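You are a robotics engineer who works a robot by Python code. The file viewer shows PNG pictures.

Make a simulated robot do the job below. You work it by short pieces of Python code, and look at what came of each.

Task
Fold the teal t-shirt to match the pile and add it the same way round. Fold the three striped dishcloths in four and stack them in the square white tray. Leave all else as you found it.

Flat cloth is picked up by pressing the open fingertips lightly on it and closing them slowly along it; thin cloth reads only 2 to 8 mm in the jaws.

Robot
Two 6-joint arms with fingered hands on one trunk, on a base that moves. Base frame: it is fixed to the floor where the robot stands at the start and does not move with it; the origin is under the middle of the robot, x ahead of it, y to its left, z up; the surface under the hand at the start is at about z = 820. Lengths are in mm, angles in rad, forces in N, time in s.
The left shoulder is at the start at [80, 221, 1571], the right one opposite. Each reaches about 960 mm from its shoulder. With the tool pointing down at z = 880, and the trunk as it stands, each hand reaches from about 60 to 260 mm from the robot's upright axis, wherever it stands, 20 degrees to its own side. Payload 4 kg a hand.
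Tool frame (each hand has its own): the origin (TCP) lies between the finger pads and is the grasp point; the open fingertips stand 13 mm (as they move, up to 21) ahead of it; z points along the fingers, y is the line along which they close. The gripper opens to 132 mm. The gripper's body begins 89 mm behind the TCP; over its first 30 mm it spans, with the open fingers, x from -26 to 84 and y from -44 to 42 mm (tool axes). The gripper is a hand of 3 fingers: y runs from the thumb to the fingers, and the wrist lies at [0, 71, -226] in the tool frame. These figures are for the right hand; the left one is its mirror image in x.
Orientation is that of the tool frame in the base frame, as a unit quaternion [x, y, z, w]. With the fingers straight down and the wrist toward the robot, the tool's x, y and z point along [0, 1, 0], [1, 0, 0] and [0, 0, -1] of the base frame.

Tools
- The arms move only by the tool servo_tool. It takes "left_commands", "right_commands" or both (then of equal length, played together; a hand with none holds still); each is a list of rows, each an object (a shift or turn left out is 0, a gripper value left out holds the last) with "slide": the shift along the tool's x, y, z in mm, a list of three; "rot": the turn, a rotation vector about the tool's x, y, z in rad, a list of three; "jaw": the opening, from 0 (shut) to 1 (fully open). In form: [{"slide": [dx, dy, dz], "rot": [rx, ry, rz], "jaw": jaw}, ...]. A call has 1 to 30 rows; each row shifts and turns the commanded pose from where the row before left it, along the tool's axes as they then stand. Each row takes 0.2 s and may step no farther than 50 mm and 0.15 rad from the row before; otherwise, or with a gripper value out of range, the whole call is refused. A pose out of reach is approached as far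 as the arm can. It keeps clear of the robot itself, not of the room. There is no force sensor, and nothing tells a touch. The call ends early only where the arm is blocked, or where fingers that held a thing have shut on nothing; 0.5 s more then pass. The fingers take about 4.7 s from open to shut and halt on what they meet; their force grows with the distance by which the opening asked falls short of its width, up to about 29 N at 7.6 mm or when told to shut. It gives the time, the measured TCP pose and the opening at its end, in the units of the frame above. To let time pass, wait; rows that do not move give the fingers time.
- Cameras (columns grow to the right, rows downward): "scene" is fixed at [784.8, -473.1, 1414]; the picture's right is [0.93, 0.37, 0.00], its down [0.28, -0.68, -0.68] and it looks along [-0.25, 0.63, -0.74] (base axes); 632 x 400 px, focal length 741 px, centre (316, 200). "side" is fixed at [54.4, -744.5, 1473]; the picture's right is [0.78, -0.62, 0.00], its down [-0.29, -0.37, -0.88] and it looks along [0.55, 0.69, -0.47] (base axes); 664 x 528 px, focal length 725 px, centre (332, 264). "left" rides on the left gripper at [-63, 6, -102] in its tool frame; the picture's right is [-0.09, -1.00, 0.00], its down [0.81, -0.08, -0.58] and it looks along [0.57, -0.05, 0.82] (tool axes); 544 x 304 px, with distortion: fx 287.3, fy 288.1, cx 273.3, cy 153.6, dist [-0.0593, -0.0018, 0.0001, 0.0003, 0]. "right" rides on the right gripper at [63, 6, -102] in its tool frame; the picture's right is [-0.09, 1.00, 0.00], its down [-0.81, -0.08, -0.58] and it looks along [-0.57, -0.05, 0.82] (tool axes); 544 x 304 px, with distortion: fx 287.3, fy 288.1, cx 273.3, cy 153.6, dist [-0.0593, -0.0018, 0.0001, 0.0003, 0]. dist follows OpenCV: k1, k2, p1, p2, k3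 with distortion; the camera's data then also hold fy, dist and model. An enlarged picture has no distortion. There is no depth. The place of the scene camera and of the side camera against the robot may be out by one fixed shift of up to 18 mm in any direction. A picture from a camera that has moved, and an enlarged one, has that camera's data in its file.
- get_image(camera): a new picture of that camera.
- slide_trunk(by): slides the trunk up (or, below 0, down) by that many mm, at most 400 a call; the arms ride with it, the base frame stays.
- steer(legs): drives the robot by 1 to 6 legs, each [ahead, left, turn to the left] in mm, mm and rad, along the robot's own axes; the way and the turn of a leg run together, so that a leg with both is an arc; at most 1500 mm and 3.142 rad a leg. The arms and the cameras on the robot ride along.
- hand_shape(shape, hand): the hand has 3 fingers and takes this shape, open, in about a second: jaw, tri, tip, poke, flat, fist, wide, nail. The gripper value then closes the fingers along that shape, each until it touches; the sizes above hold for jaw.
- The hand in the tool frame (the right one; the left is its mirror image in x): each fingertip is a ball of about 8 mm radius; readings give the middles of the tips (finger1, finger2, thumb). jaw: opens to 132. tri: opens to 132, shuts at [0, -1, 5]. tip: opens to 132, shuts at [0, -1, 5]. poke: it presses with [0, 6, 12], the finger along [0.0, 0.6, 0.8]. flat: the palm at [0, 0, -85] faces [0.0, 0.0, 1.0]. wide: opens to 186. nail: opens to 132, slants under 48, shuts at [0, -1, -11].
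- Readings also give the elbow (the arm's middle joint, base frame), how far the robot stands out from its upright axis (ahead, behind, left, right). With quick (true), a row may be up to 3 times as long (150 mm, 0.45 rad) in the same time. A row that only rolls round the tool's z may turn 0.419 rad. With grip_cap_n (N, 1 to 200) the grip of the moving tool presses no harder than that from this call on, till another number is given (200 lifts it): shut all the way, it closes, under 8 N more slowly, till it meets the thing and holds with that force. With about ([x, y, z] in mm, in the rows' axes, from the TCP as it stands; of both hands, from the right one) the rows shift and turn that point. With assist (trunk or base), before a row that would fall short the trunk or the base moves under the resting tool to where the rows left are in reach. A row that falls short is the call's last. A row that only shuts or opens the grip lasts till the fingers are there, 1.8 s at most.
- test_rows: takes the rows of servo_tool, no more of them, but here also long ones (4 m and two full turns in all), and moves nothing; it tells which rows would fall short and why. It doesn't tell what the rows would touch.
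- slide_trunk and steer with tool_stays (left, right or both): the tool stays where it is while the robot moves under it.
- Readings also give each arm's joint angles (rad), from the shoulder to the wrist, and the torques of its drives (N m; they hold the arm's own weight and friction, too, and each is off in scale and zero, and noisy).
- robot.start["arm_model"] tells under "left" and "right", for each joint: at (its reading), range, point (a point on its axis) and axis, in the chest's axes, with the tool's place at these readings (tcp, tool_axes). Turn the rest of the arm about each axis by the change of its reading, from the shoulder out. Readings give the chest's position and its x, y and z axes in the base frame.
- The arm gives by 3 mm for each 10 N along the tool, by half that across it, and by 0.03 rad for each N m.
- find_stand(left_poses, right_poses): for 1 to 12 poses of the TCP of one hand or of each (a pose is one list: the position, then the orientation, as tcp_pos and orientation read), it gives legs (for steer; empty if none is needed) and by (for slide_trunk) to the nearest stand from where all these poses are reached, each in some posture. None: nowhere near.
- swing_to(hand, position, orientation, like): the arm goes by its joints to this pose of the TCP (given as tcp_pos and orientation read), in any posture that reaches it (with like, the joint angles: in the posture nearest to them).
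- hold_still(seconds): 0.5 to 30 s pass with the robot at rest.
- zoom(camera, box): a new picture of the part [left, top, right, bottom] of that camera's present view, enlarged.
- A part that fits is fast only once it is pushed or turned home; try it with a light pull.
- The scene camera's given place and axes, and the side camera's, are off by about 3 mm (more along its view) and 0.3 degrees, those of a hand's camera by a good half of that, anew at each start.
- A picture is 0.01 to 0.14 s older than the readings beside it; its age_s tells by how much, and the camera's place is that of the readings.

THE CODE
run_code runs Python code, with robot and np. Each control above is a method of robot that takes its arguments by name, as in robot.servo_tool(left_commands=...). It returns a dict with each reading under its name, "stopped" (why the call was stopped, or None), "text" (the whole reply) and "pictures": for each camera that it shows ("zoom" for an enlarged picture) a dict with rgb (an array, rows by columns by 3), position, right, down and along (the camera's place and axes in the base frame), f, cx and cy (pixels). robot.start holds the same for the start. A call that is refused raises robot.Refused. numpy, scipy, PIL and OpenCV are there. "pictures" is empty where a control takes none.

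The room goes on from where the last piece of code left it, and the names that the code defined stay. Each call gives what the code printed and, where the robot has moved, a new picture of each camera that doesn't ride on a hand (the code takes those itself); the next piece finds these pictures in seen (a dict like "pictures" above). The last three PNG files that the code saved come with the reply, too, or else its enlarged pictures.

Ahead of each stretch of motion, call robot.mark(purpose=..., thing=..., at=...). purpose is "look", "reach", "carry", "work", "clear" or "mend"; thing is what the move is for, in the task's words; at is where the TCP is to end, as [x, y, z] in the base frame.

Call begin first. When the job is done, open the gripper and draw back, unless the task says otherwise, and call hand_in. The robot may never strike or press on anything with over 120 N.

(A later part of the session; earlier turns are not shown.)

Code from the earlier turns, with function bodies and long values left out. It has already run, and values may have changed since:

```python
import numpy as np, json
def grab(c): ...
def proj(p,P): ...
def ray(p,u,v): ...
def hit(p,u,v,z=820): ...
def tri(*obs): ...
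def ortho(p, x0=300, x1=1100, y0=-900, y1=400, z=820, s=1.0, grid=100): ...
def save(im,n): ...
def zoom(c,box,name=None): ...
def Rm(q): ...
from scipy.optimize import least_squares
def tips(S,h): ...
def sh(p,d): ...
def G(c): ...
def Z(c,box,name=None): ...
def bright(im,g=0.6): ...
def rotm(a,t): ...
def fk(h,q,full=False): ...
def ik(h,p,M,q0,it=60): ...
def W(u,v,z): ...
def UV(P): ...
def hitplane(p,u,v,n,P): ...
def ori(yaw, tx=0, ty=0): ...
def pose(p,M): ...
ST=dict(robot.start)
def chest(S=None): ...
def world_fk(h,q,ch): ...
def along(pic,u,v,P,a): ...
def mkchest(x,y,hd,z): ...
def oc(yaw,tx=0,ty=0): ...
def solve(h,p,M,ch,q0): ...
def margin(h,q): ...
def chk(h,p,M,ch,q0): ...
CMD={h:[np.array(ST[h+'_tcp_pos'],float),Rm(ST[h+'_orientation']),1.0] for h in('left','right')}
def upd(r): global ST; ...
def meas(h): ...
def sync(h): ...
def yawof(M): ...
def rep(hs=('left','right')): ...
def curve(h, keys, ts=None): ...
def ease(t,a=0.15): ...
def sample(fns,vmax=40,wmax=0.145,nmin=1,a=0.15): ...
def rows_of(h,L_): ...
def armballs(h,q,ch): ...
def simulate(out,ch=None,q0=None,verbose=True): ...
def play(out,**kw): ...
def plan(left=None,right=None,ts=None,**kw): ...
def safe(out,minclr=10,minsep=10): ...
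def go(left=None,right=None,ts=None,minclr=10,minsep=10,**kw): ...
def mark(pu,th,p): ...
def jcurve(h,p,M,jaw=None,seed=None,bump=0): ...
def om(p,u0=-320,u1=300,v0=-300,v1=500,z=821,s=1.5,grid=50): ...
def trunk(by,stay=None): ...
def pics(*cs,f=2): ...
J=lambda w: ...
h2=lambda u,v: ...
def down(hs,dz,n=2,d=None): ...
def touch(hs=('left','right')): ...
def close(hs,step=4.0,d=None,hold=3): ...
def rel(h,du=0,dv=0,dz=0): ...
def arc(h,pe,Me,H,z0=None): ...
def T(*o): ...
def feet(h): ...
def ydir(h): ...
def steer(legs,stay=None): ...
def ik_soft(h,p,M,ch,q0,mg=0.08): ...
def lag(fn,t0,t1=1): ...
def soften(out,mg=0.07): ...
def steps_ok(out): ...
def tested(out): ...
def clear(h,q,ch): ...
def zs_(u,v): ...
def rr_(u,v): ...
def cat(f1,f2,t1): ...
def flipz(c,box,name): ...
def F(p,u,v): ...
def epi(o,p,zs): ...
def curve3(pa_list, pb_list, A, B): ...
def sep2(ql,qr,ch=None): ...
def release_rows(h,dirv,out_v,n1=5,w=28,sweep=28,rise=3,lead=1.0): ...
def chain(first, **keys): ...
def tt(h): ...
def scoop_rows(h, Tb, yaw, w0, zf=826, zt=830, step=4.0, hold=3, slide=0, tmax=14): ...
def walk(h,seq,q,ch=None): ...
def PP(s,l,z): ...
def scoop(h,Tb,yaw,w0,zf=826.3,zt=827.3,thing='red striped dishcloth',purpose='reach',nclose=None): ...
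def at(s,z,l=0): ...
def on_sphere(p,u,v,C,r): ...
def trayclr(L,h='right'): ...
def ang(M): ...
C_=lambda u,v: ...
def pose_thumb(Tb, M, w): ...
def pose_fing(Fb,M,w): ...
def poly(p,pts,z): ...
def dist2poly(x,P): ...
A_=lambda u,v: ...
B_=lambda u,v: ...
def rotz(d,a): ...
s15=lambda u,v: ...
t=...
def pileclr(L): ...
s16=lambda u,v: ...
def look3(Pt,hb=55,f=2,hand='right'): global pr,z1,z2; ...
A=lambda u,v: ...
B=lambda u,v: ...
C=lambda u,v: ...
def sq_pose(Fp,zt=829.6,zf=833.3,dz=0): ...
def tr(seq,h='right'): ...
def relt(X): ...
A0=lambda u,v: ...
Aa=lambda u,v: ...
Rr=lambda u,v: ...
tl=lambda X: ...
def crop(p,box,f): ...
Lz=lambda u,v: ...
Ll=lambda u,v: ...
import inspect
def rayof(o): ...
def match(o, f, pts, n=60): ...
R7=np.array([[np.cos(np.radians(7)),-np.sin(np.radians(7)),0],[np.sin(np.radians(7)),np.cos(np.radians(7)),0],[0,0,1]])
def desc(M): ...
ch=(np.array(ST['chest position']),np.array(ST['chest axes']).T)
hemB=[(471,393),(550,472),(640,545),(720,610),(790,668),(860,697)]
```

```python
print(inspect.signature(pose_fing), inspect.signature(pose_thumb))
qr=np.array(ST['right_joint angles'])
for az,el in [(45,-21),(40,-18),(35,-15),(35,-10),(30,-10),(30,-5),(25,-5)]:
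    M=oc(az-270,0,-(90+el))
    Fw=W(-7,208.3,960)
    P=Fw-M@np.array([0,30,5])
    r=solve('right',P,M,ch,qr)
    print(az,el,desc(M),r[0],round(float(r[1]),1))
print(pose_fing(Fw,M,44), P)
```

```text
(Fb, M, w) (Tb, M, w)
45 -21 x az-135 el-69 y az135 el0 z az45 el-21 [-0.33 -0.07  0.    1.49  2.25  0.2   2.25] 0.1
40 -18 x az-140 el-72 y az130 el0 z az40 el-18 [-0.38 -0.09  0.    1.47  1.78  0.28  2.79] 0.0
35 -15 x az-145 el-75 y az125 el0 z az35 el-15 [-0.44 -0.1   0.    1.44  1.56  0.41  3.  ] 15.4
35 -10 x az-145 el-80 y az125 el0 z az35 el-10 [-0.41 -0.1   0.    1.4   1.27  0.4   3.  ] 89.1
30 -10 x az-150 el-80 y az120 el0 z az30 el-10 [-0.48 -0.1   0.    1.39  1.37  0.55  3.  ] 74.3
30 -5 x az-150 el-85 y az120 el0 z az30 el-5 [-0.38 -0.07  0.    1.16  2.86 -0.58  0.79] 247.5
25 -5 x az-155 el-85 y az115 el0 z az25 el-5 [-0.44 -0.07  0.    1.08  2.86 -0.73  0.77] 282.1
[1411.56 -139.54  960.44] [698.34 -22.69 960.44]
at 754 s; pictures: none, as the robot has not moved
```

```python
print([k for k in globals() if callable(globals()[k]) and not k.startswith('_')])
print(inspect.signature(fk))
o=fk('right',qr); print(len(o), o[0], o[1])
c,Cc=ch
print(c+Cc@o[0], CMD['right'][0])
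def Mof(az,el,yel):
    z=np.array([np.cos(np.radians(el))*np.cos(np.radians(az)),np.cos(np.radians(el))*np.sin(np.radians(az)),np.sin(np.radians(el))])
    y=np.array([-np.sin(np.radians(az)),np.cos(np.radians(az)),0]); x=np.cross(y,z)
    y2=y*np.cos(np.radians(yel))-x*np.sin(np.radians(yel)); x2=np.cross(y2,z)
    return R7@np.array([x2,y2,z]).T
for az,el,yel in [(35,-30,0),(30,-30,0),(25,-30,0),(30,-30,-10),(20,-28,-10),(10,-28,-10),(30,-25,-10),(20,-22,-10)]:
    M=Mof(az,el,yel)
    P=Fw-M@np.array([0,30,5])
    r=solve('right',P,M,ch,np.array([-0.4,-0.1,0,1.45,2.0,0.4,2.4]))
    print(az,el,desc(M),r[0],round(float(r[1]),1))
```

```text
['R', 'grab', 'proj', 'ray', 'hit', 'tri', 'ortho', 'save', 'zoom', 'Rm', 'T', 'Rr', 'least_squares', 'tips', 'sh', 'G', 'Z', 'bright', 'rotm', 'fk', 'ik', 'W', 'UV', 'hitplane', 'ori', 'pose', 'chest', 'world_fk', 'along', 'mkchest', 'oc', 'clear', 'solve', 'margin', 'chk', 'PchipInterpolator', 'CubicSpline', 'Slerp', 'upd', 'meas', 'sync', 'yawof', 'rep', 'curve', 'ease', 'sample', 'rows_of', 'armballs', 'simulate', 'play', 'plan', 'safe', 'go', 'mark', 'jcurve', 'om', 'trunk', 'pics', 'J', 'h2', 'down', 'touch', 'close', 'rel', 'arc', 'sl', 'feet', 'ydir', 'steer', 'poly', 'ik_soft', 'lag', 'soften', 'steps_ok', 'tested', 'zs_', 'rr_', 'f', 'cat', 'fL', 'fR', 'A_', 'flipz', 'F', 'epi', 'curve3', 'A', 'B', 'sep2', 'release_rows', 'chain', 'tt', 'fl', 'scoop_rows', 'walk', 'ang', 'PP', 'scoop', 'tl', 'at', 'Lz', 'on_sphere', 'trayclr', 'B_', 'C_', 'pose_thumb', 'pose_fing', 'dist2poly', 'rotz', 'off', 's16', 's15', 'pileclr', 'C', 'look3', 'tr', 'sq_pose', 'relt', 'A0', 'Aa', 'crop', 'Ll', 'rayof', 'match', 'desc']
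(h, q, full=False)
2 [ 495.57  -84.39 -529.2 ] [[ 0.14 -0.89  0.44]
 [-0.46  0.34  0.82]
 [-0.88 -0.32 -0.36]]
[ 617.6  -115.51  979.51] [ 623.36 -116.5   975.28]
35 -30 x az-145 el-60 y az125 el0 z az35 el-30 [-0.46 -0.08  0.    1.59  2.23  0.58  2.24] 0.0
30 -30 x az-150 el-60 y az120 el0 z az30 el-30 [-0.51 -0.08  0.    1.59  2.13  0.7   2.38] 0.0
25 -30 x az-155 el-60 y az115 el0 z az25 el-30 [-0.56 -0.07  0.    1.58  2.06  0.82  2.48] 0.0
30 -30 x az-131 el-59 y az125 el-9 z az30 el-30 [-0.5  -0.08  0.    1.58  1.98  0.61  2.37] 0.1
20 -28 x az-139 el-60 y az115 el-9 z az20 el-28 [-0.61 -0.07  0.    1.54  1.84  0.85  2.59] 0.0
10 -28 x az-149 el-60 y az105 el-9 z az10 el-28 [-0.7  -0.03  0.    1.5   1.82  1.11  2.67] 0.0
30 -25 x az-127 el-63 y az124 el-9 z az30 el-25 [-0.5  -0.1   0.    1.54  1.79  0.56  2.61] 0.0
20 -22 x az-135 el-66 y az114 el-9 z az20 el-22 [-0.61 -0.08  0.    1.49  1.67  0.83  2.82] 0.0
at 754 s; pictures: none, as the robot has not moved
```

```python
def wfk(h,q):
    o=fk(h,q); return c+Cc@o[0], Cc@o[1]
def jpose(h,P,wr,q0):
    def f_(x):
        q=np.array([x[0],x[1],0,x[2],*wr]); return wfk(h,q)[0]-P
    s=least_squares(f_,[q0[0],q0[1],q0[3]])
    q=np.array([s.x[0],s.x[1],0,s.x[2],*wr]); return q,wfk(h,q)[1]
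Kc=np.array([-26.8,201,950.])
eb=np.array([0.81,-0.52,-0.26]); es=np.array([0.35,0.3,0.89]); es-=eb*(eb@es); eb/=np.linalg.norm(eb); es/=np.linalg.norm(es)
nin=-np.cross(eb,es); print(eb,es,nin)
def WP(a,b,n): return W(*(Kc+a*eb+b*es+n*nin))
Mg=Mof(22,-28,-10)
def posF(Fw,M,w): return Fw-M@np.array([0,w/2+8,5])
Ppre=posF(WP(-24,19,9),Mg,38)
qg,e=solve('right',Ppre,Mg,ch,np.array([-0.6,-0.07,0,1.54,1.84,0.85,2.59])); print(qg,e,UV(Ppre))
q0=solve('right',CMD['right'][0],CMD['right'][1],ch,qr)[0]; print(q0)
N=13
seq=[];q=q0
P0=CMD['right'][0]
for i in range(1,N+1):
    s=i/N; s=0.5*s+0.5*(3*s*s-2*s**3)
    P=P0*(1-s)+Ppre*s+np.sin(np.pi*s)*(R7@np.array([-22,6,4.]))
    wr=q0[4:]*(1-s)+qg[4:]*s
    q,M=jpose('right',P,wr,q)
    w=44*(1-s)+38*s
    seq.append((P,M,J(w)))
    print(UV(P),q,UV(P+M@np.array([0,w/2+8,5])),UV(P+M@np.array([0,-w/2-8,4])))
rows=rows_of('right',seq)
print(np.round([np.linalg.norm(r_['rot']) for r_ in rows],3))
print(robot.test_rows(right_commands=rows)['text'])
```

```text
[ 0.81 -0.52 -0.26] [0.44 0.25 0.87] [ 0.39  0.82 -0.43]
[-0.68 -0.12  0.    1.62  1.85  0.89  2.57] 0.013351314934954945 [-26.6 200.1 975.3]
[ 0.1  -0.27  0.    1.64  1.76 -0.54  2.39]
[-85.2 100.8 975.9] [ 0.06 -0.29  0.    1.66  1.76 -0.47  2.4 ] [-107.2  118.6  965.2] [-58.2  89.8 983.3]
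[-85.7 108.5 976.6] [ 0.01 -0.31  0.    1.69  1.77 -0.38  2.41] [-107.1  127.   966.3] [-59.2  96.5 983.6]
[-86.  117.5 977.5] [-0.05 -0.32  0.    1.71  1.78 -0.28  2.43] [-106.6  136.8  967.6] [-60.  104.6 983.9]
[-85.6 127.5 978.3] [-0.13 -0.34  0.    1.74  1.78 -0.16  2.44] [-105.3  147.5  968.9] [-60.2 113.6 984.1]
[-83.8 138.  978.9] [-0.21 -0.34  0.    1.75  1.79 -0.03  2.46] [-102.5  158.8  970.1] [-59.2 123.  984.2]
[-80.2 148.4 979.3] [-0.29 -0.34  0.    1.76  1.8   0.11  2.47] [-97.8 170.  970.9] [-56.6 132.5 984. ]
[-74.6 158.5 979.3] [-0.37 -0.33  0.    1.76  1.81  0.25  2.49] [-91.  180.9 971.3] [-52.  141.5 983.5]
[-67.2 167.9 978.9] [-0.45 -0.3   0.    1.75  1.82  0.38  2.51] [-82.1 191.  971.3] [-45.8 149.8 982.7]
[-58.5 176.5 978.3] [-0.52 -0.27  0.    1.73  1.83  0.51  2.52] [-71.9 200.3 971. ] [-38.3 157.2 981.6]
[-49.2 184.1 977.5] [-0.57 -0.23  0.    1.7   1.84  0.63  2.54] [-61.1 208.5 970.5] [-30.4 163.8 980.5]
[-40.3 190.7 976.7] [-0.62 -0.19  0.    1.68  1.84  0.74  2.55] [-50.7 215.5 969.9] [-22.9 169.4 979.3]
[-32.6 196.  975.9] [-0.66 -0.15  0.    1.65  1.85  0.83  2.56] [-41.6 221.3 969.3] [-16.3 174.1 978.4]
[-26.6 200.1 975.3] [-0.68 -0.12  0.    1.62  1.85  0.89  2.57] [-34.5 225.6 968.9] [-11.4 177.6 977.6]
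[0.03 0.04 0.04 0.05 0.05 0.05 0.06 0.06 0.06 0.06 0.06 0.05 0.04]
every row is in reach
right fingertips at the last pose, as now bent (base frame): [[650.0, 18.0, 960.0], [658.0, 27.0, 981.0], [687.0, -28.0, 980.0]]
at 754 s; pictures: scene, side
```

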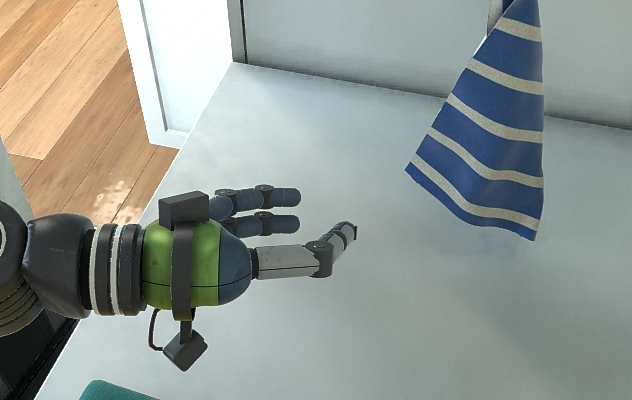

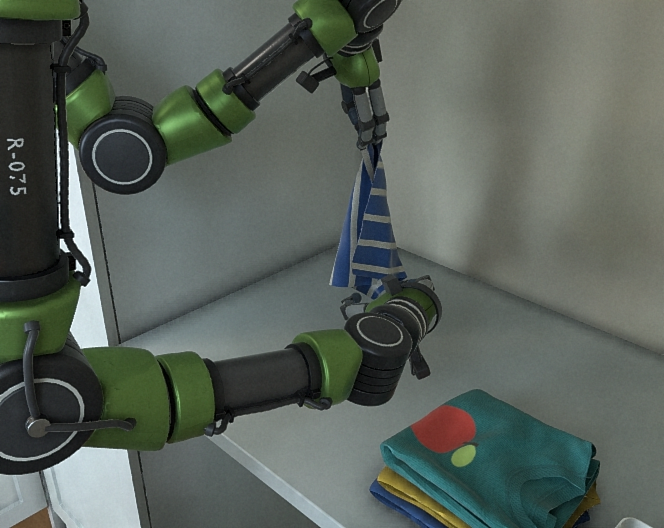

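```python
N=12
seq=[];q=q0
for i in range(1,N+1):
    s=i/N; s=0.5*s+0.5*(3*s*s-2*s**3)
    P=P0*(1-s)+Ppre*s+np.sin(np.pi*s)*(R7@np.array([-22,6,4.]))
    wr=q0[4:]*(1-s)+qg[4:]*s
    q,M=jpose('right',P,wr,q)
    seq.append((P,M,J(44*(1-s)+38*s)))
    print(round(q[5],2),end=' ')
out={'right':seq}
print(safe(out)); t=tr(seq); print(t)
mark('reach','blue striped dishcloth',Ppre)
r=play(out)
print(ST['right_joint angles'],ST['stopped'])
look3(W(-15,203,960),hb=60)
```

```text
-0.46 -0.37 -0.25 -0.11 0.03 0.18 0.33 0.47 0.6 0.72 0.82 0.89 rows 12 [ikerr,jmargin,clear,dq] {'right': [0, 0.43, (40, 'cam/top'), 0.15]} sep 73 {'right': [-0.68, -0.12, 0.0, 1.62, 1.85, 0.9, 2.57]}
True
Traceback (most recent call last):
  File "code362", line 11, in <module>
    print(safe(out)); t=tr(seq); print(t)
                        ~~^^^^^
  File "code291", line 4, in tr
    old=list(CMD[h]);L=[(p,M,CMD[h][2]) for p,M in seq]
                                            ^^^
ValueError: too many values to unpack (expected 2)
at 754 s; pictures: none, as the robot has not moved
```

```python
def tst(out):
    return robot.test_rows(**{h+'_commands':rows_of(h,L_) for h,L_ in out.items()})['text']
t=tst(out); print(t)
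if 'every row' in t:
    mark('reach','blue striped dishcloth',Ppre)
    r=play(out)
    print(ST['right_joint angles'],ST['stopped'])
    look3(W(-15,203,960),hb=60)
```

```text
every row is in reach
right fingertips at the last pose, as now bent (base frame): [[650.0, 18.0, 960.0], [658.0, 27.0, 981.0], [687.0, -28.0, 980.0]]
[-0.695, -0.134, 0.0, 1.642, 1.854, 0.911, 2.566] None
at 757 s; pictures: scene, side, a.png, b.png, c.png
```

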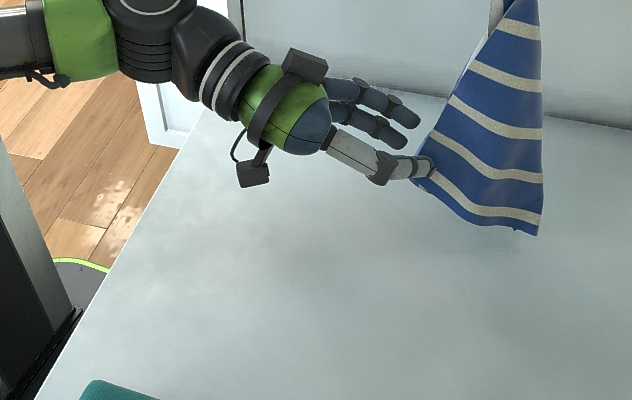

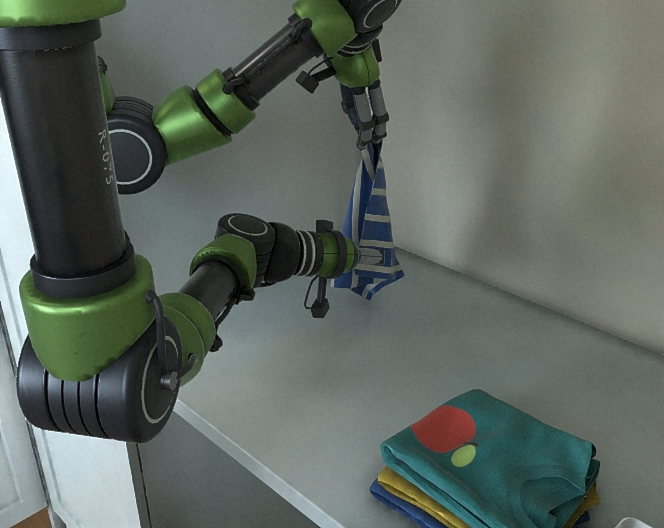

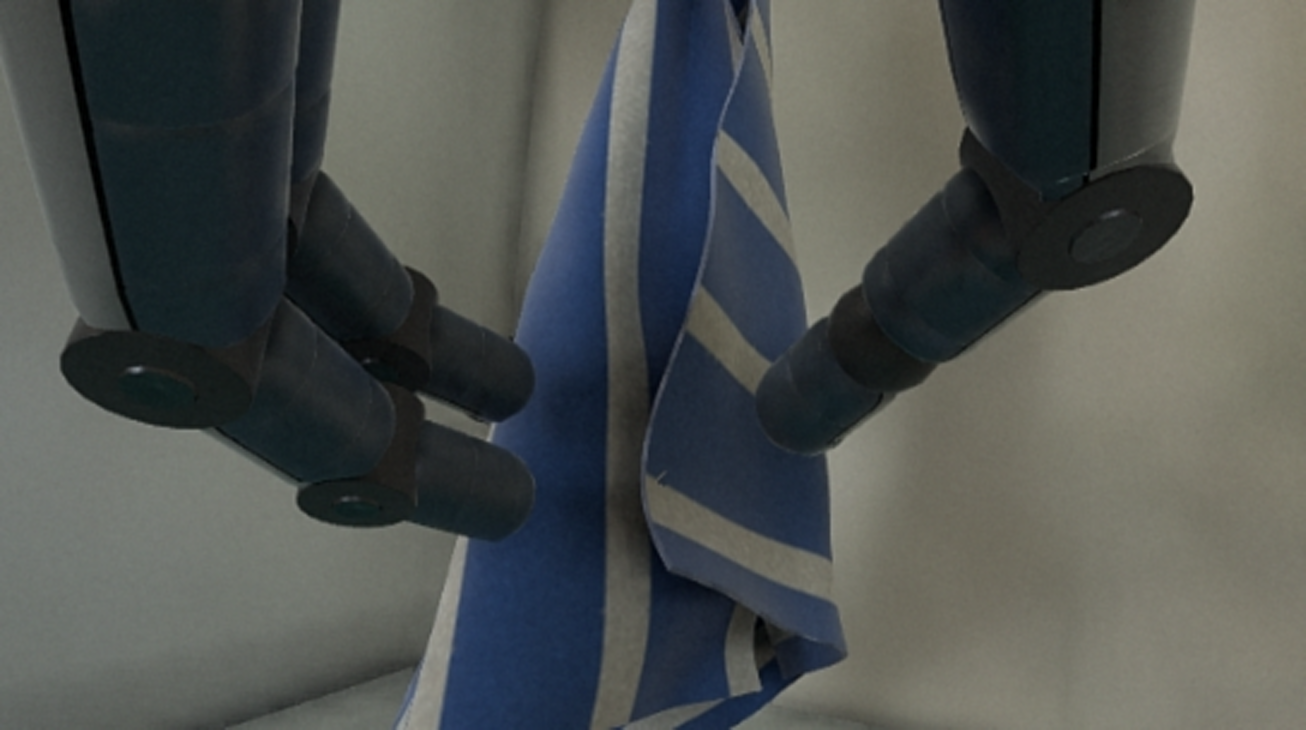

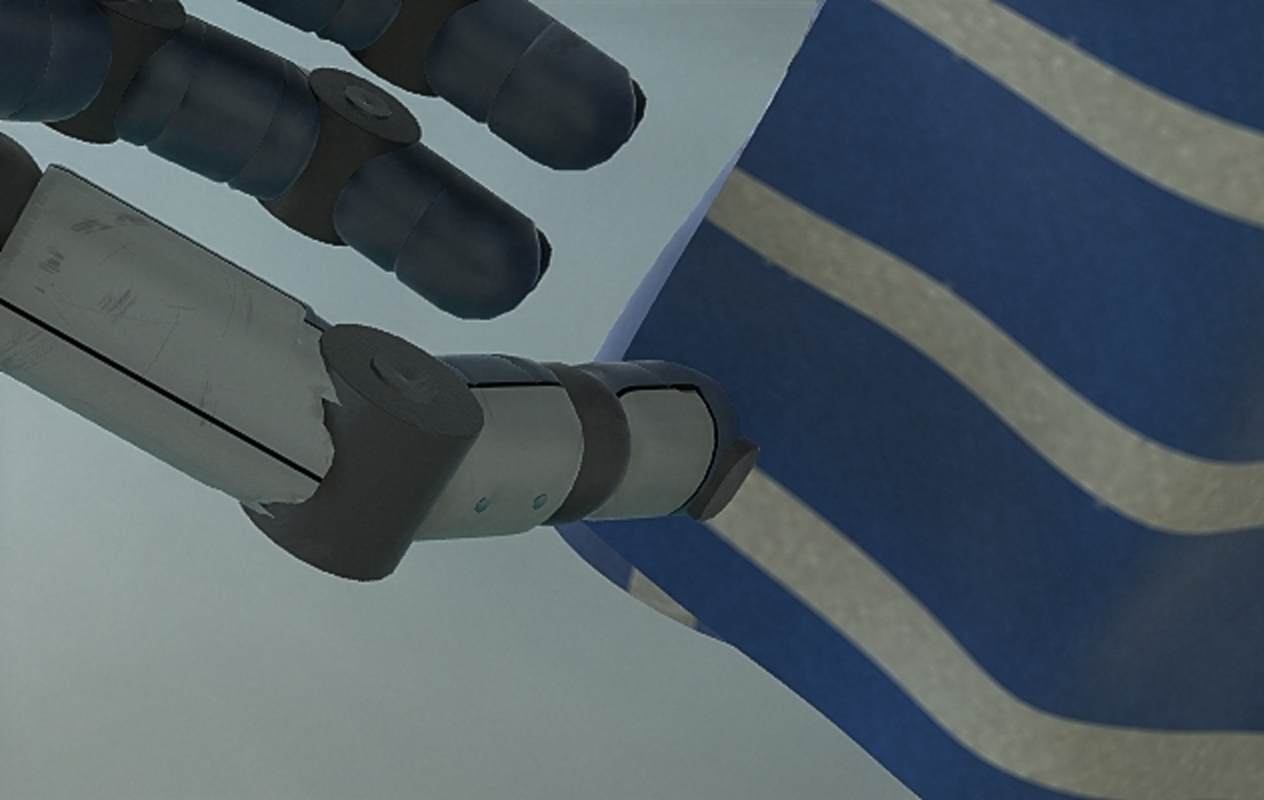

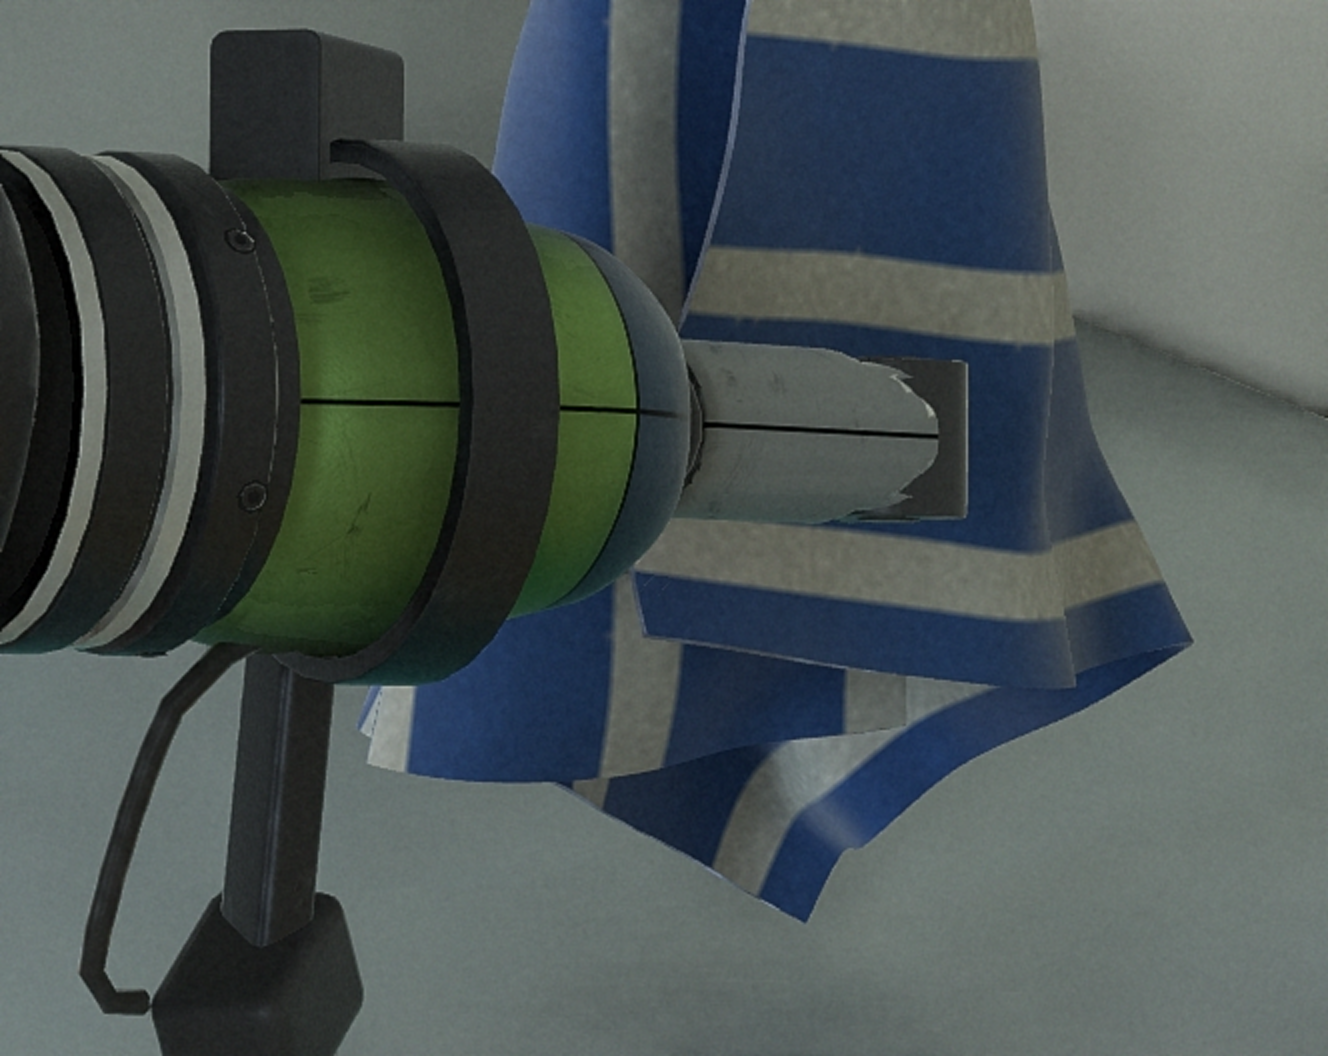

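```python
Pm,Mm=CMD['right'][0],CMD['right'][1]
def tool(uv): return Mm.T@(W(*uv)-Pm)
for n,o in [('corner',(A(669,571),C(644,634))),('b7lo',(A(650,520),C(633,572))),('b6lo',(A(685,330),C(681,313),B(705,216))),('b6hi',(A(698,286),C(706,247),B(735,167))),('w b2',(A(592,729),C(599,779)))]:
    r=T(*o); print(n,r,tool(r[0]))
for a in [(700,582),(740,603),(790,630)]:
    m=match(A(*a),C,[(644,634),(800,660),(950,680),(1070,688)]); print(a,m[1],tool(m[1]))
for a in [(607,560),(607,450),(607,330)]:
    m=match(A(*a),C,[(599,779),(612,640),(615,400),(610,200)]); print('white b2 left',a,m,tool(m[1]))
print(UV(WP(14,19,9)),tool(UV(WP(14,19,9))))
print([np.round(Mm.T@(np.array(p)-Pm),1) for p in ST['right_fingertips']] if not isinstance(ST['right_fingertips'],dict) else ST['right_fingertips'])
```

```text
corner (array([-24.1, 198. , 949.2]), [1.4, 1.4]) [22.51  1.05 13.66]
b7lo (array([-21.6, 202.9, 956.7]), [0.8, 0.8]) [13.44  3.12 13.81]
b6lo (array([-10.5, 203.5, 992.7]), [1.1, 1.8, 0.9]) [-22.1   -6.81   6.19]
b6hi (array([  -7.7,  202. , 1002.3]), [0.8, 1.4, 0.9]) [-30.97 -10.85   3.48]
w b2 (array([-15.6, 214.6, 916. ]), [1.1, 1.1]) [42.74 17.01 41.7 ]
(700, 582) [-12.7 195.2 945. ] [22.95 -5.84 24.04]
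(740, 603) [ -0.2 190.9 939.6] [ 24.54 -14.37  35.38]
(790, 630) [ 20.5 185.  931. ] [ 26.46 -27.46  54.42]
white b2 left (607, 560) (0.2, array([-15.6, 213.2, 946.9]), array([612.51, 599.32])) [16.34 11.04 26.73]
white b2 left (607, 450) (0.0, array([-10.9, 217.6, 967.9]), array([614.44, 444.75])) [-5.1   9.62 22.17]
white b2 left (607, 330) (0.0, array([ -7.6, 221.6, 993.4]), array([611.61, 264.41])) [-29.81   7.77  14.22]
[ -3.7 205.7 958.9] [ 4.08 -2.71 28.35]
[array([1041.5,  535.4,  -37.5]), array([1049.6,  548.7,  -56. ]), array([1067.1,  495.8,  -69.7])]
at 757 s; pictures: none, as the robot has not moved
```

```python
E0=np.array([5,0.5,11.5]); ea=np.array([0,-0.6,0.8]); en=np.array([0,0.8,0.6])
def FF(a,n): return Pm+Mm@(E0+a*ea+n*en)
seq=[(posF(FF(a,n),Mm,w),Mm,J(w)) for a,n,w in [(-14,10.5,34),(-6,8.5,30),(2,8,26),(9,8,22),(14,8,18)]]
out={'right':seq}; t=tst(out); print(t[:40])
mark('reach','blue striped dishcloth',seq[-1][0])
r=play(out)
print(ST['right_width'],ST['stopped'])
look3(W(-12,200,960),hb=50)
```

```text
every row is in reach
right fingertips a
17.3 None
at 759 s; pictures: scene, side, a.png, b.png, c.png
```

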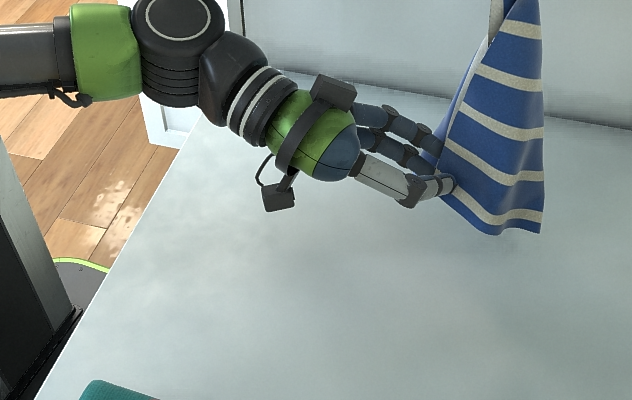

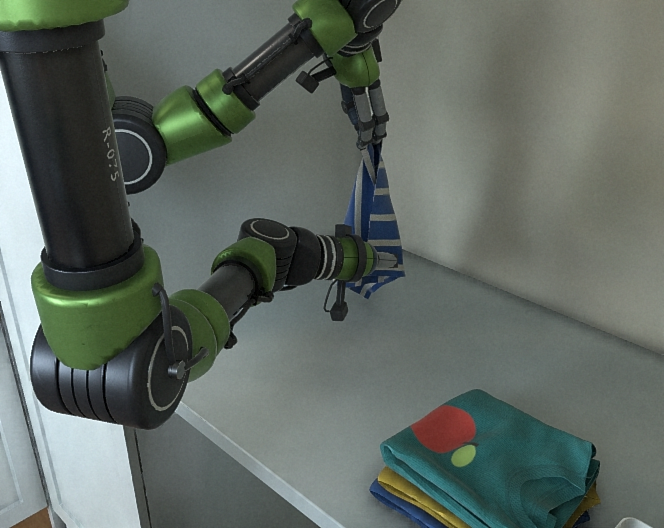

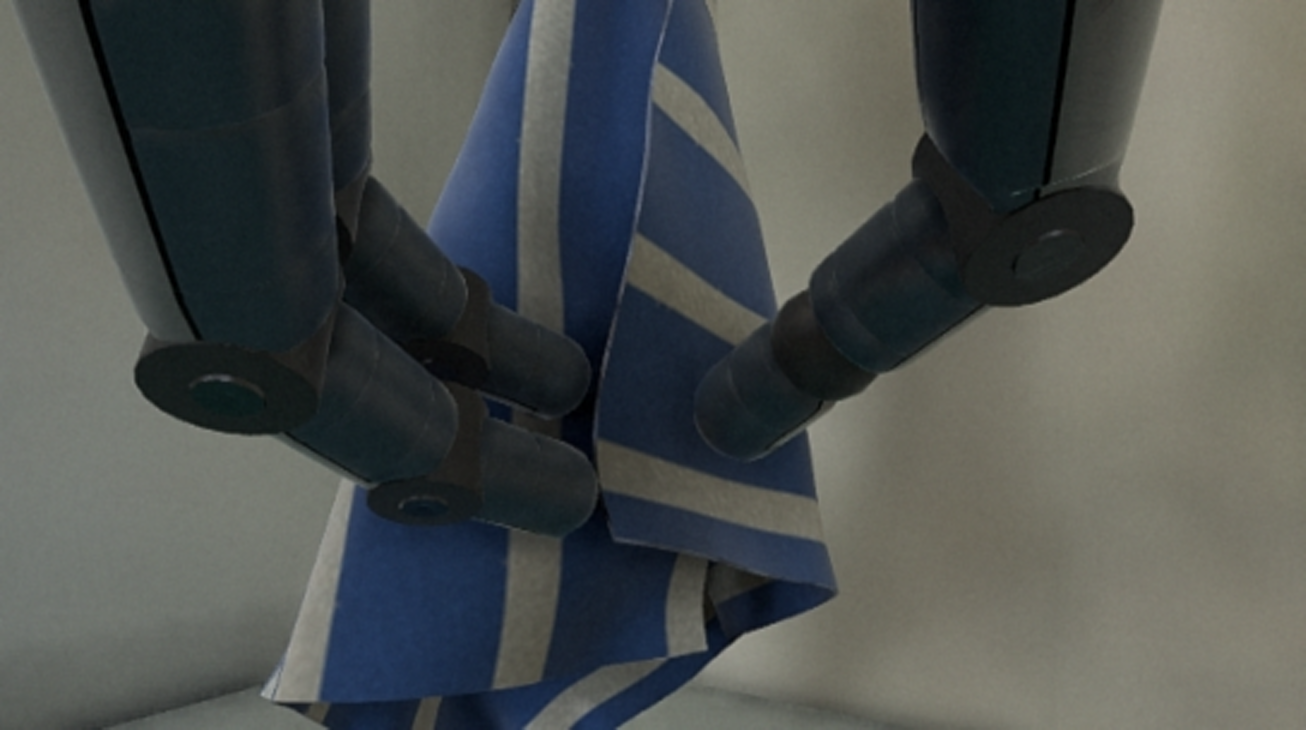

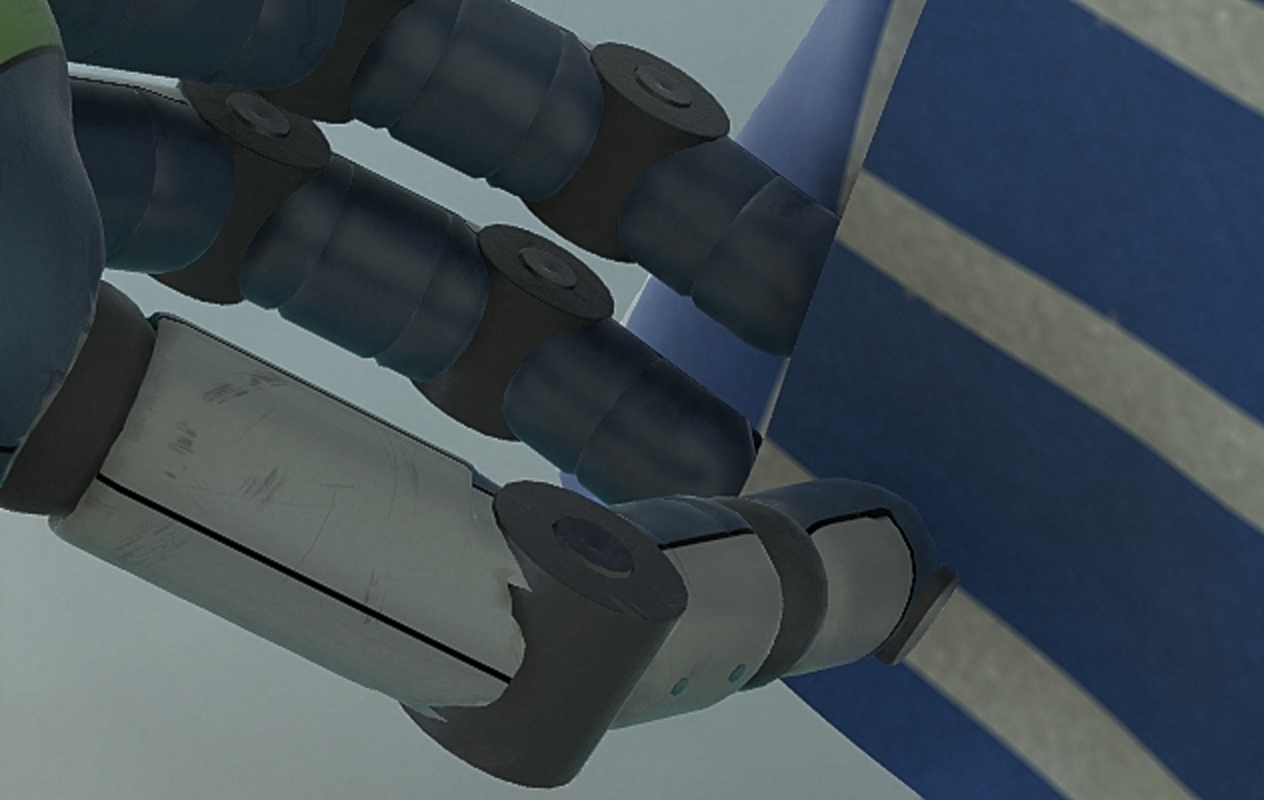

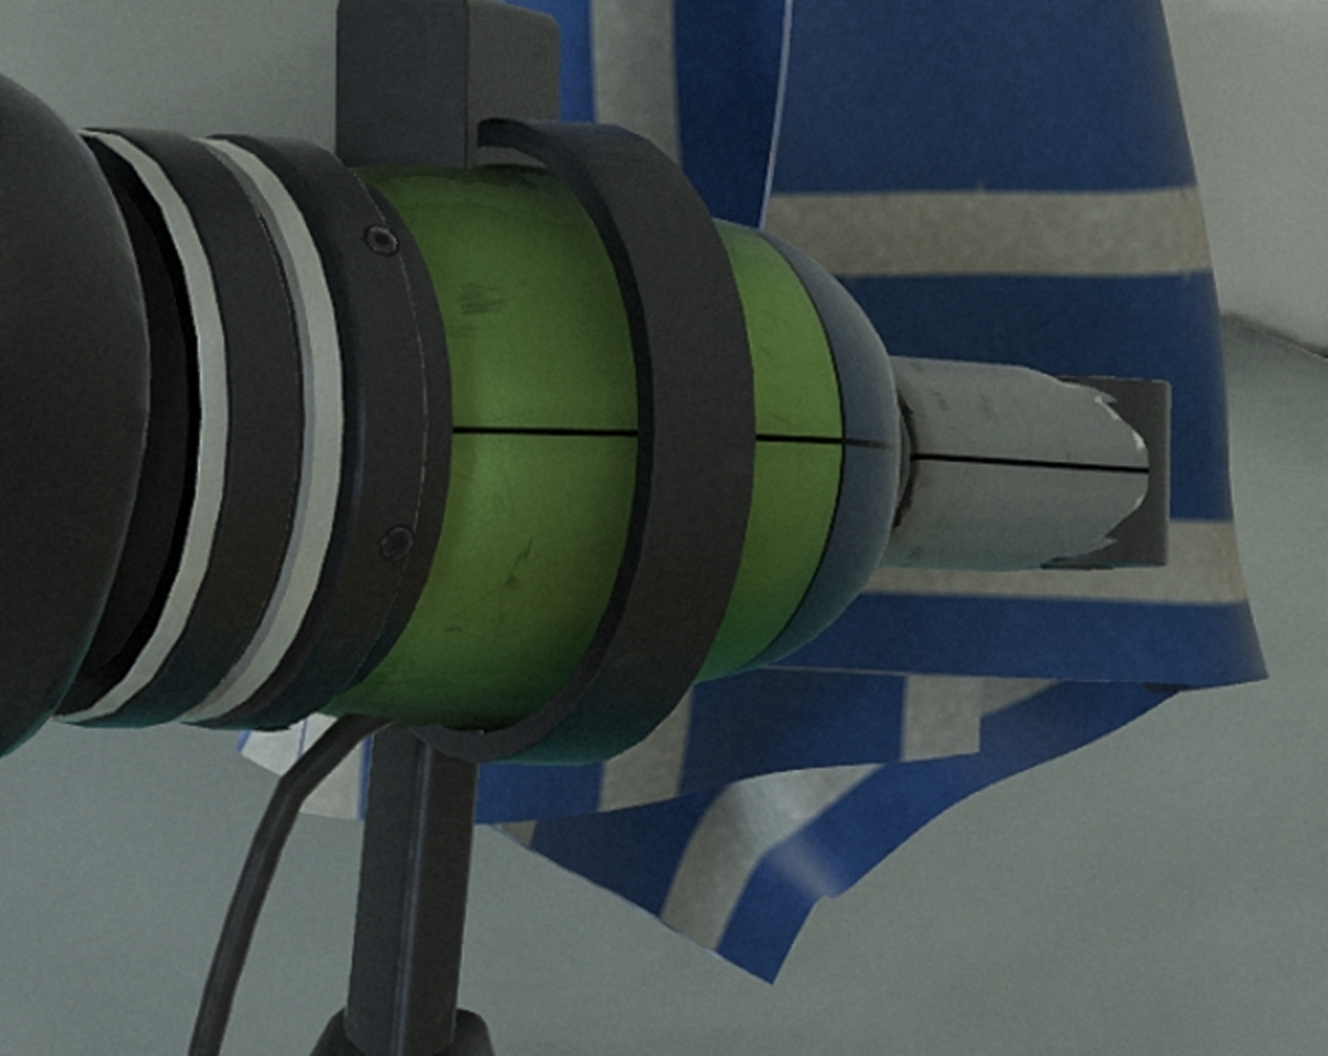

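```python
Pm1=CMD['right'][0].copy()
def tool1(uv): return Mm.T@(W(*uv)-Pm1)
for n,o in [('b7hi',(A(596,440),B(765,438))),('b6lo',(A(626,281),B(833,238))),('b6hi',(A(636,233),B(860,168),C(770,196)))]:
    r=T(*o); print(n,r,tool1(r[0]),tool(r[0]))
for a in [(612,541),(680,555),(750,570)]:
    m=match(A(*a),B,[(700,600),(790,685),(850,740),(920,798),(1000,870)]); print(a,m,tool1(m[1]))
r=T(A(494,690),C(598,810)); print('w b2',r,tool1(r[0]))
r=T(A(543,683),C(678,797)); print('w b2',r,tool1(r[0]))
for a in [(520,300),(562,300)]:
    m=match(A(*a),B,[(760,430),(850,170),(893,0)] if a[0]==520 else [(800,430),(880,170),(925,0)]); print(a,m,tool1(m[1]))
print(Mm.T@(Pm1-Pm))
print({k:np.round(Mm.T@(np.array(v)-Pm1),1) for k,v in zip('123',[W(*UV(np.array(x))) for x in []])}, ST['right_fingertips'])
```

```text
b7hi (array([  0.8, 201.2, 957.9]), [0.3, 0.3]) [-0.18  9.97  8.52] [ 4.82 -8.53 31.02]
b6lo (array([  4.1, 199.1, 988.4]), [0.4, 0.4]) [-27.2    1.98  -3.79] [-22.2  -16.52  18.71]
b6hi (array([  5.1, 199.2, 998.3]), [0.6, 0.9, 1.2]) [-36.21   0.1   -7.59] [-31.21 -18.4   14.91]
(612, 541) (1.4, array([ -2.7, 194.3, 940.5]), array([700., 600.])) [18.53  8.11 11.54]
(680, 555) (0.0, array([  7.7, 186.1, 938.5]), array([786.95, 682.12])) [19.22 -3.44 18.28]
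(750, 570) (0.0, array([ 23. , 177.1, 935. ]), array([918.81, 797.02])) [ 19.71 -17.65  29.47]
w b2 (array([  0.6, 220.4, 910.2]), [1.2, 1.2]) [34.95 34.32 37.1 ]
w b2 (array([  8.1, 214.3, 911. ]), [1.4, 1.4]) [33.57 25.48 40.85]
(520, 300) (0.0, array([  4.7, 224.2, 985.7]), array([870.41,  89.32])) [-33.46  24.28   6.27]
(562, 300) (0.0, array([  7.3, 215.6, 986.1]), array([886.1 , 146.95])) [-31.88  15.47   5.36]
[  5.  -18.5  22.5]
{} [[12.6, 16.7, 5.0], [-11.4, 17.5, 5.9], [-0.5, -16.8, 3.3]]
at 759 s; pictures: none, as the robot has not moved
```

```python
from scipy.spatial.transform import Rotation as Rot
M2=Mm@Rot.from_rotvec(np.radians(10)*ea).as_matrix()
E0=np.array([7,0.5,11.5])
def sl2(Ma,Mb,s): return Ma@Rot.from_rotvec(s*Rot.from_matrix(Ma.T@Mb).as_rotvec()).as_matrix()
seq=[]
for (a,n,w),s in zip([(10,8.5,18),(4,10,20),(-2,11.5,22),(-8,12.2,22),(-13,12.2,22)],[.15,.4,.65,.85,1]):
    M=sl2(Mm,M2,s); seq.append((posF(FF(a,n),M,w),M,J(w)))
out={'right':seq}; print(safe(out)); t=tst(out); print(t[:40])
if 'every row' in t:
    mark('mend','blue striped dishcloth',seq[-1][0])
    r=play(out); robot.hold_still(seconds=3)
    print(ST['right_joint angles'])
    look3(W(-12,200,960),hb=50)
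```

```text
rows 5 [ikerr,jmargin,clear,dq] {'right': [0, 0.18, (100, 'cam/top'), 0.06]} sep 90 {'right': [-0.67, -0.13, 0.0, 1.56, 1.81, 0.87, 2.82]}
True
every row is in reach
right fingertips a
[-0.684, -0.143, 0.0, 1.581, 1.812, 0.885, 2.815]
at 763 s; pictures: scene, side, a.png, b.png, c.png
```

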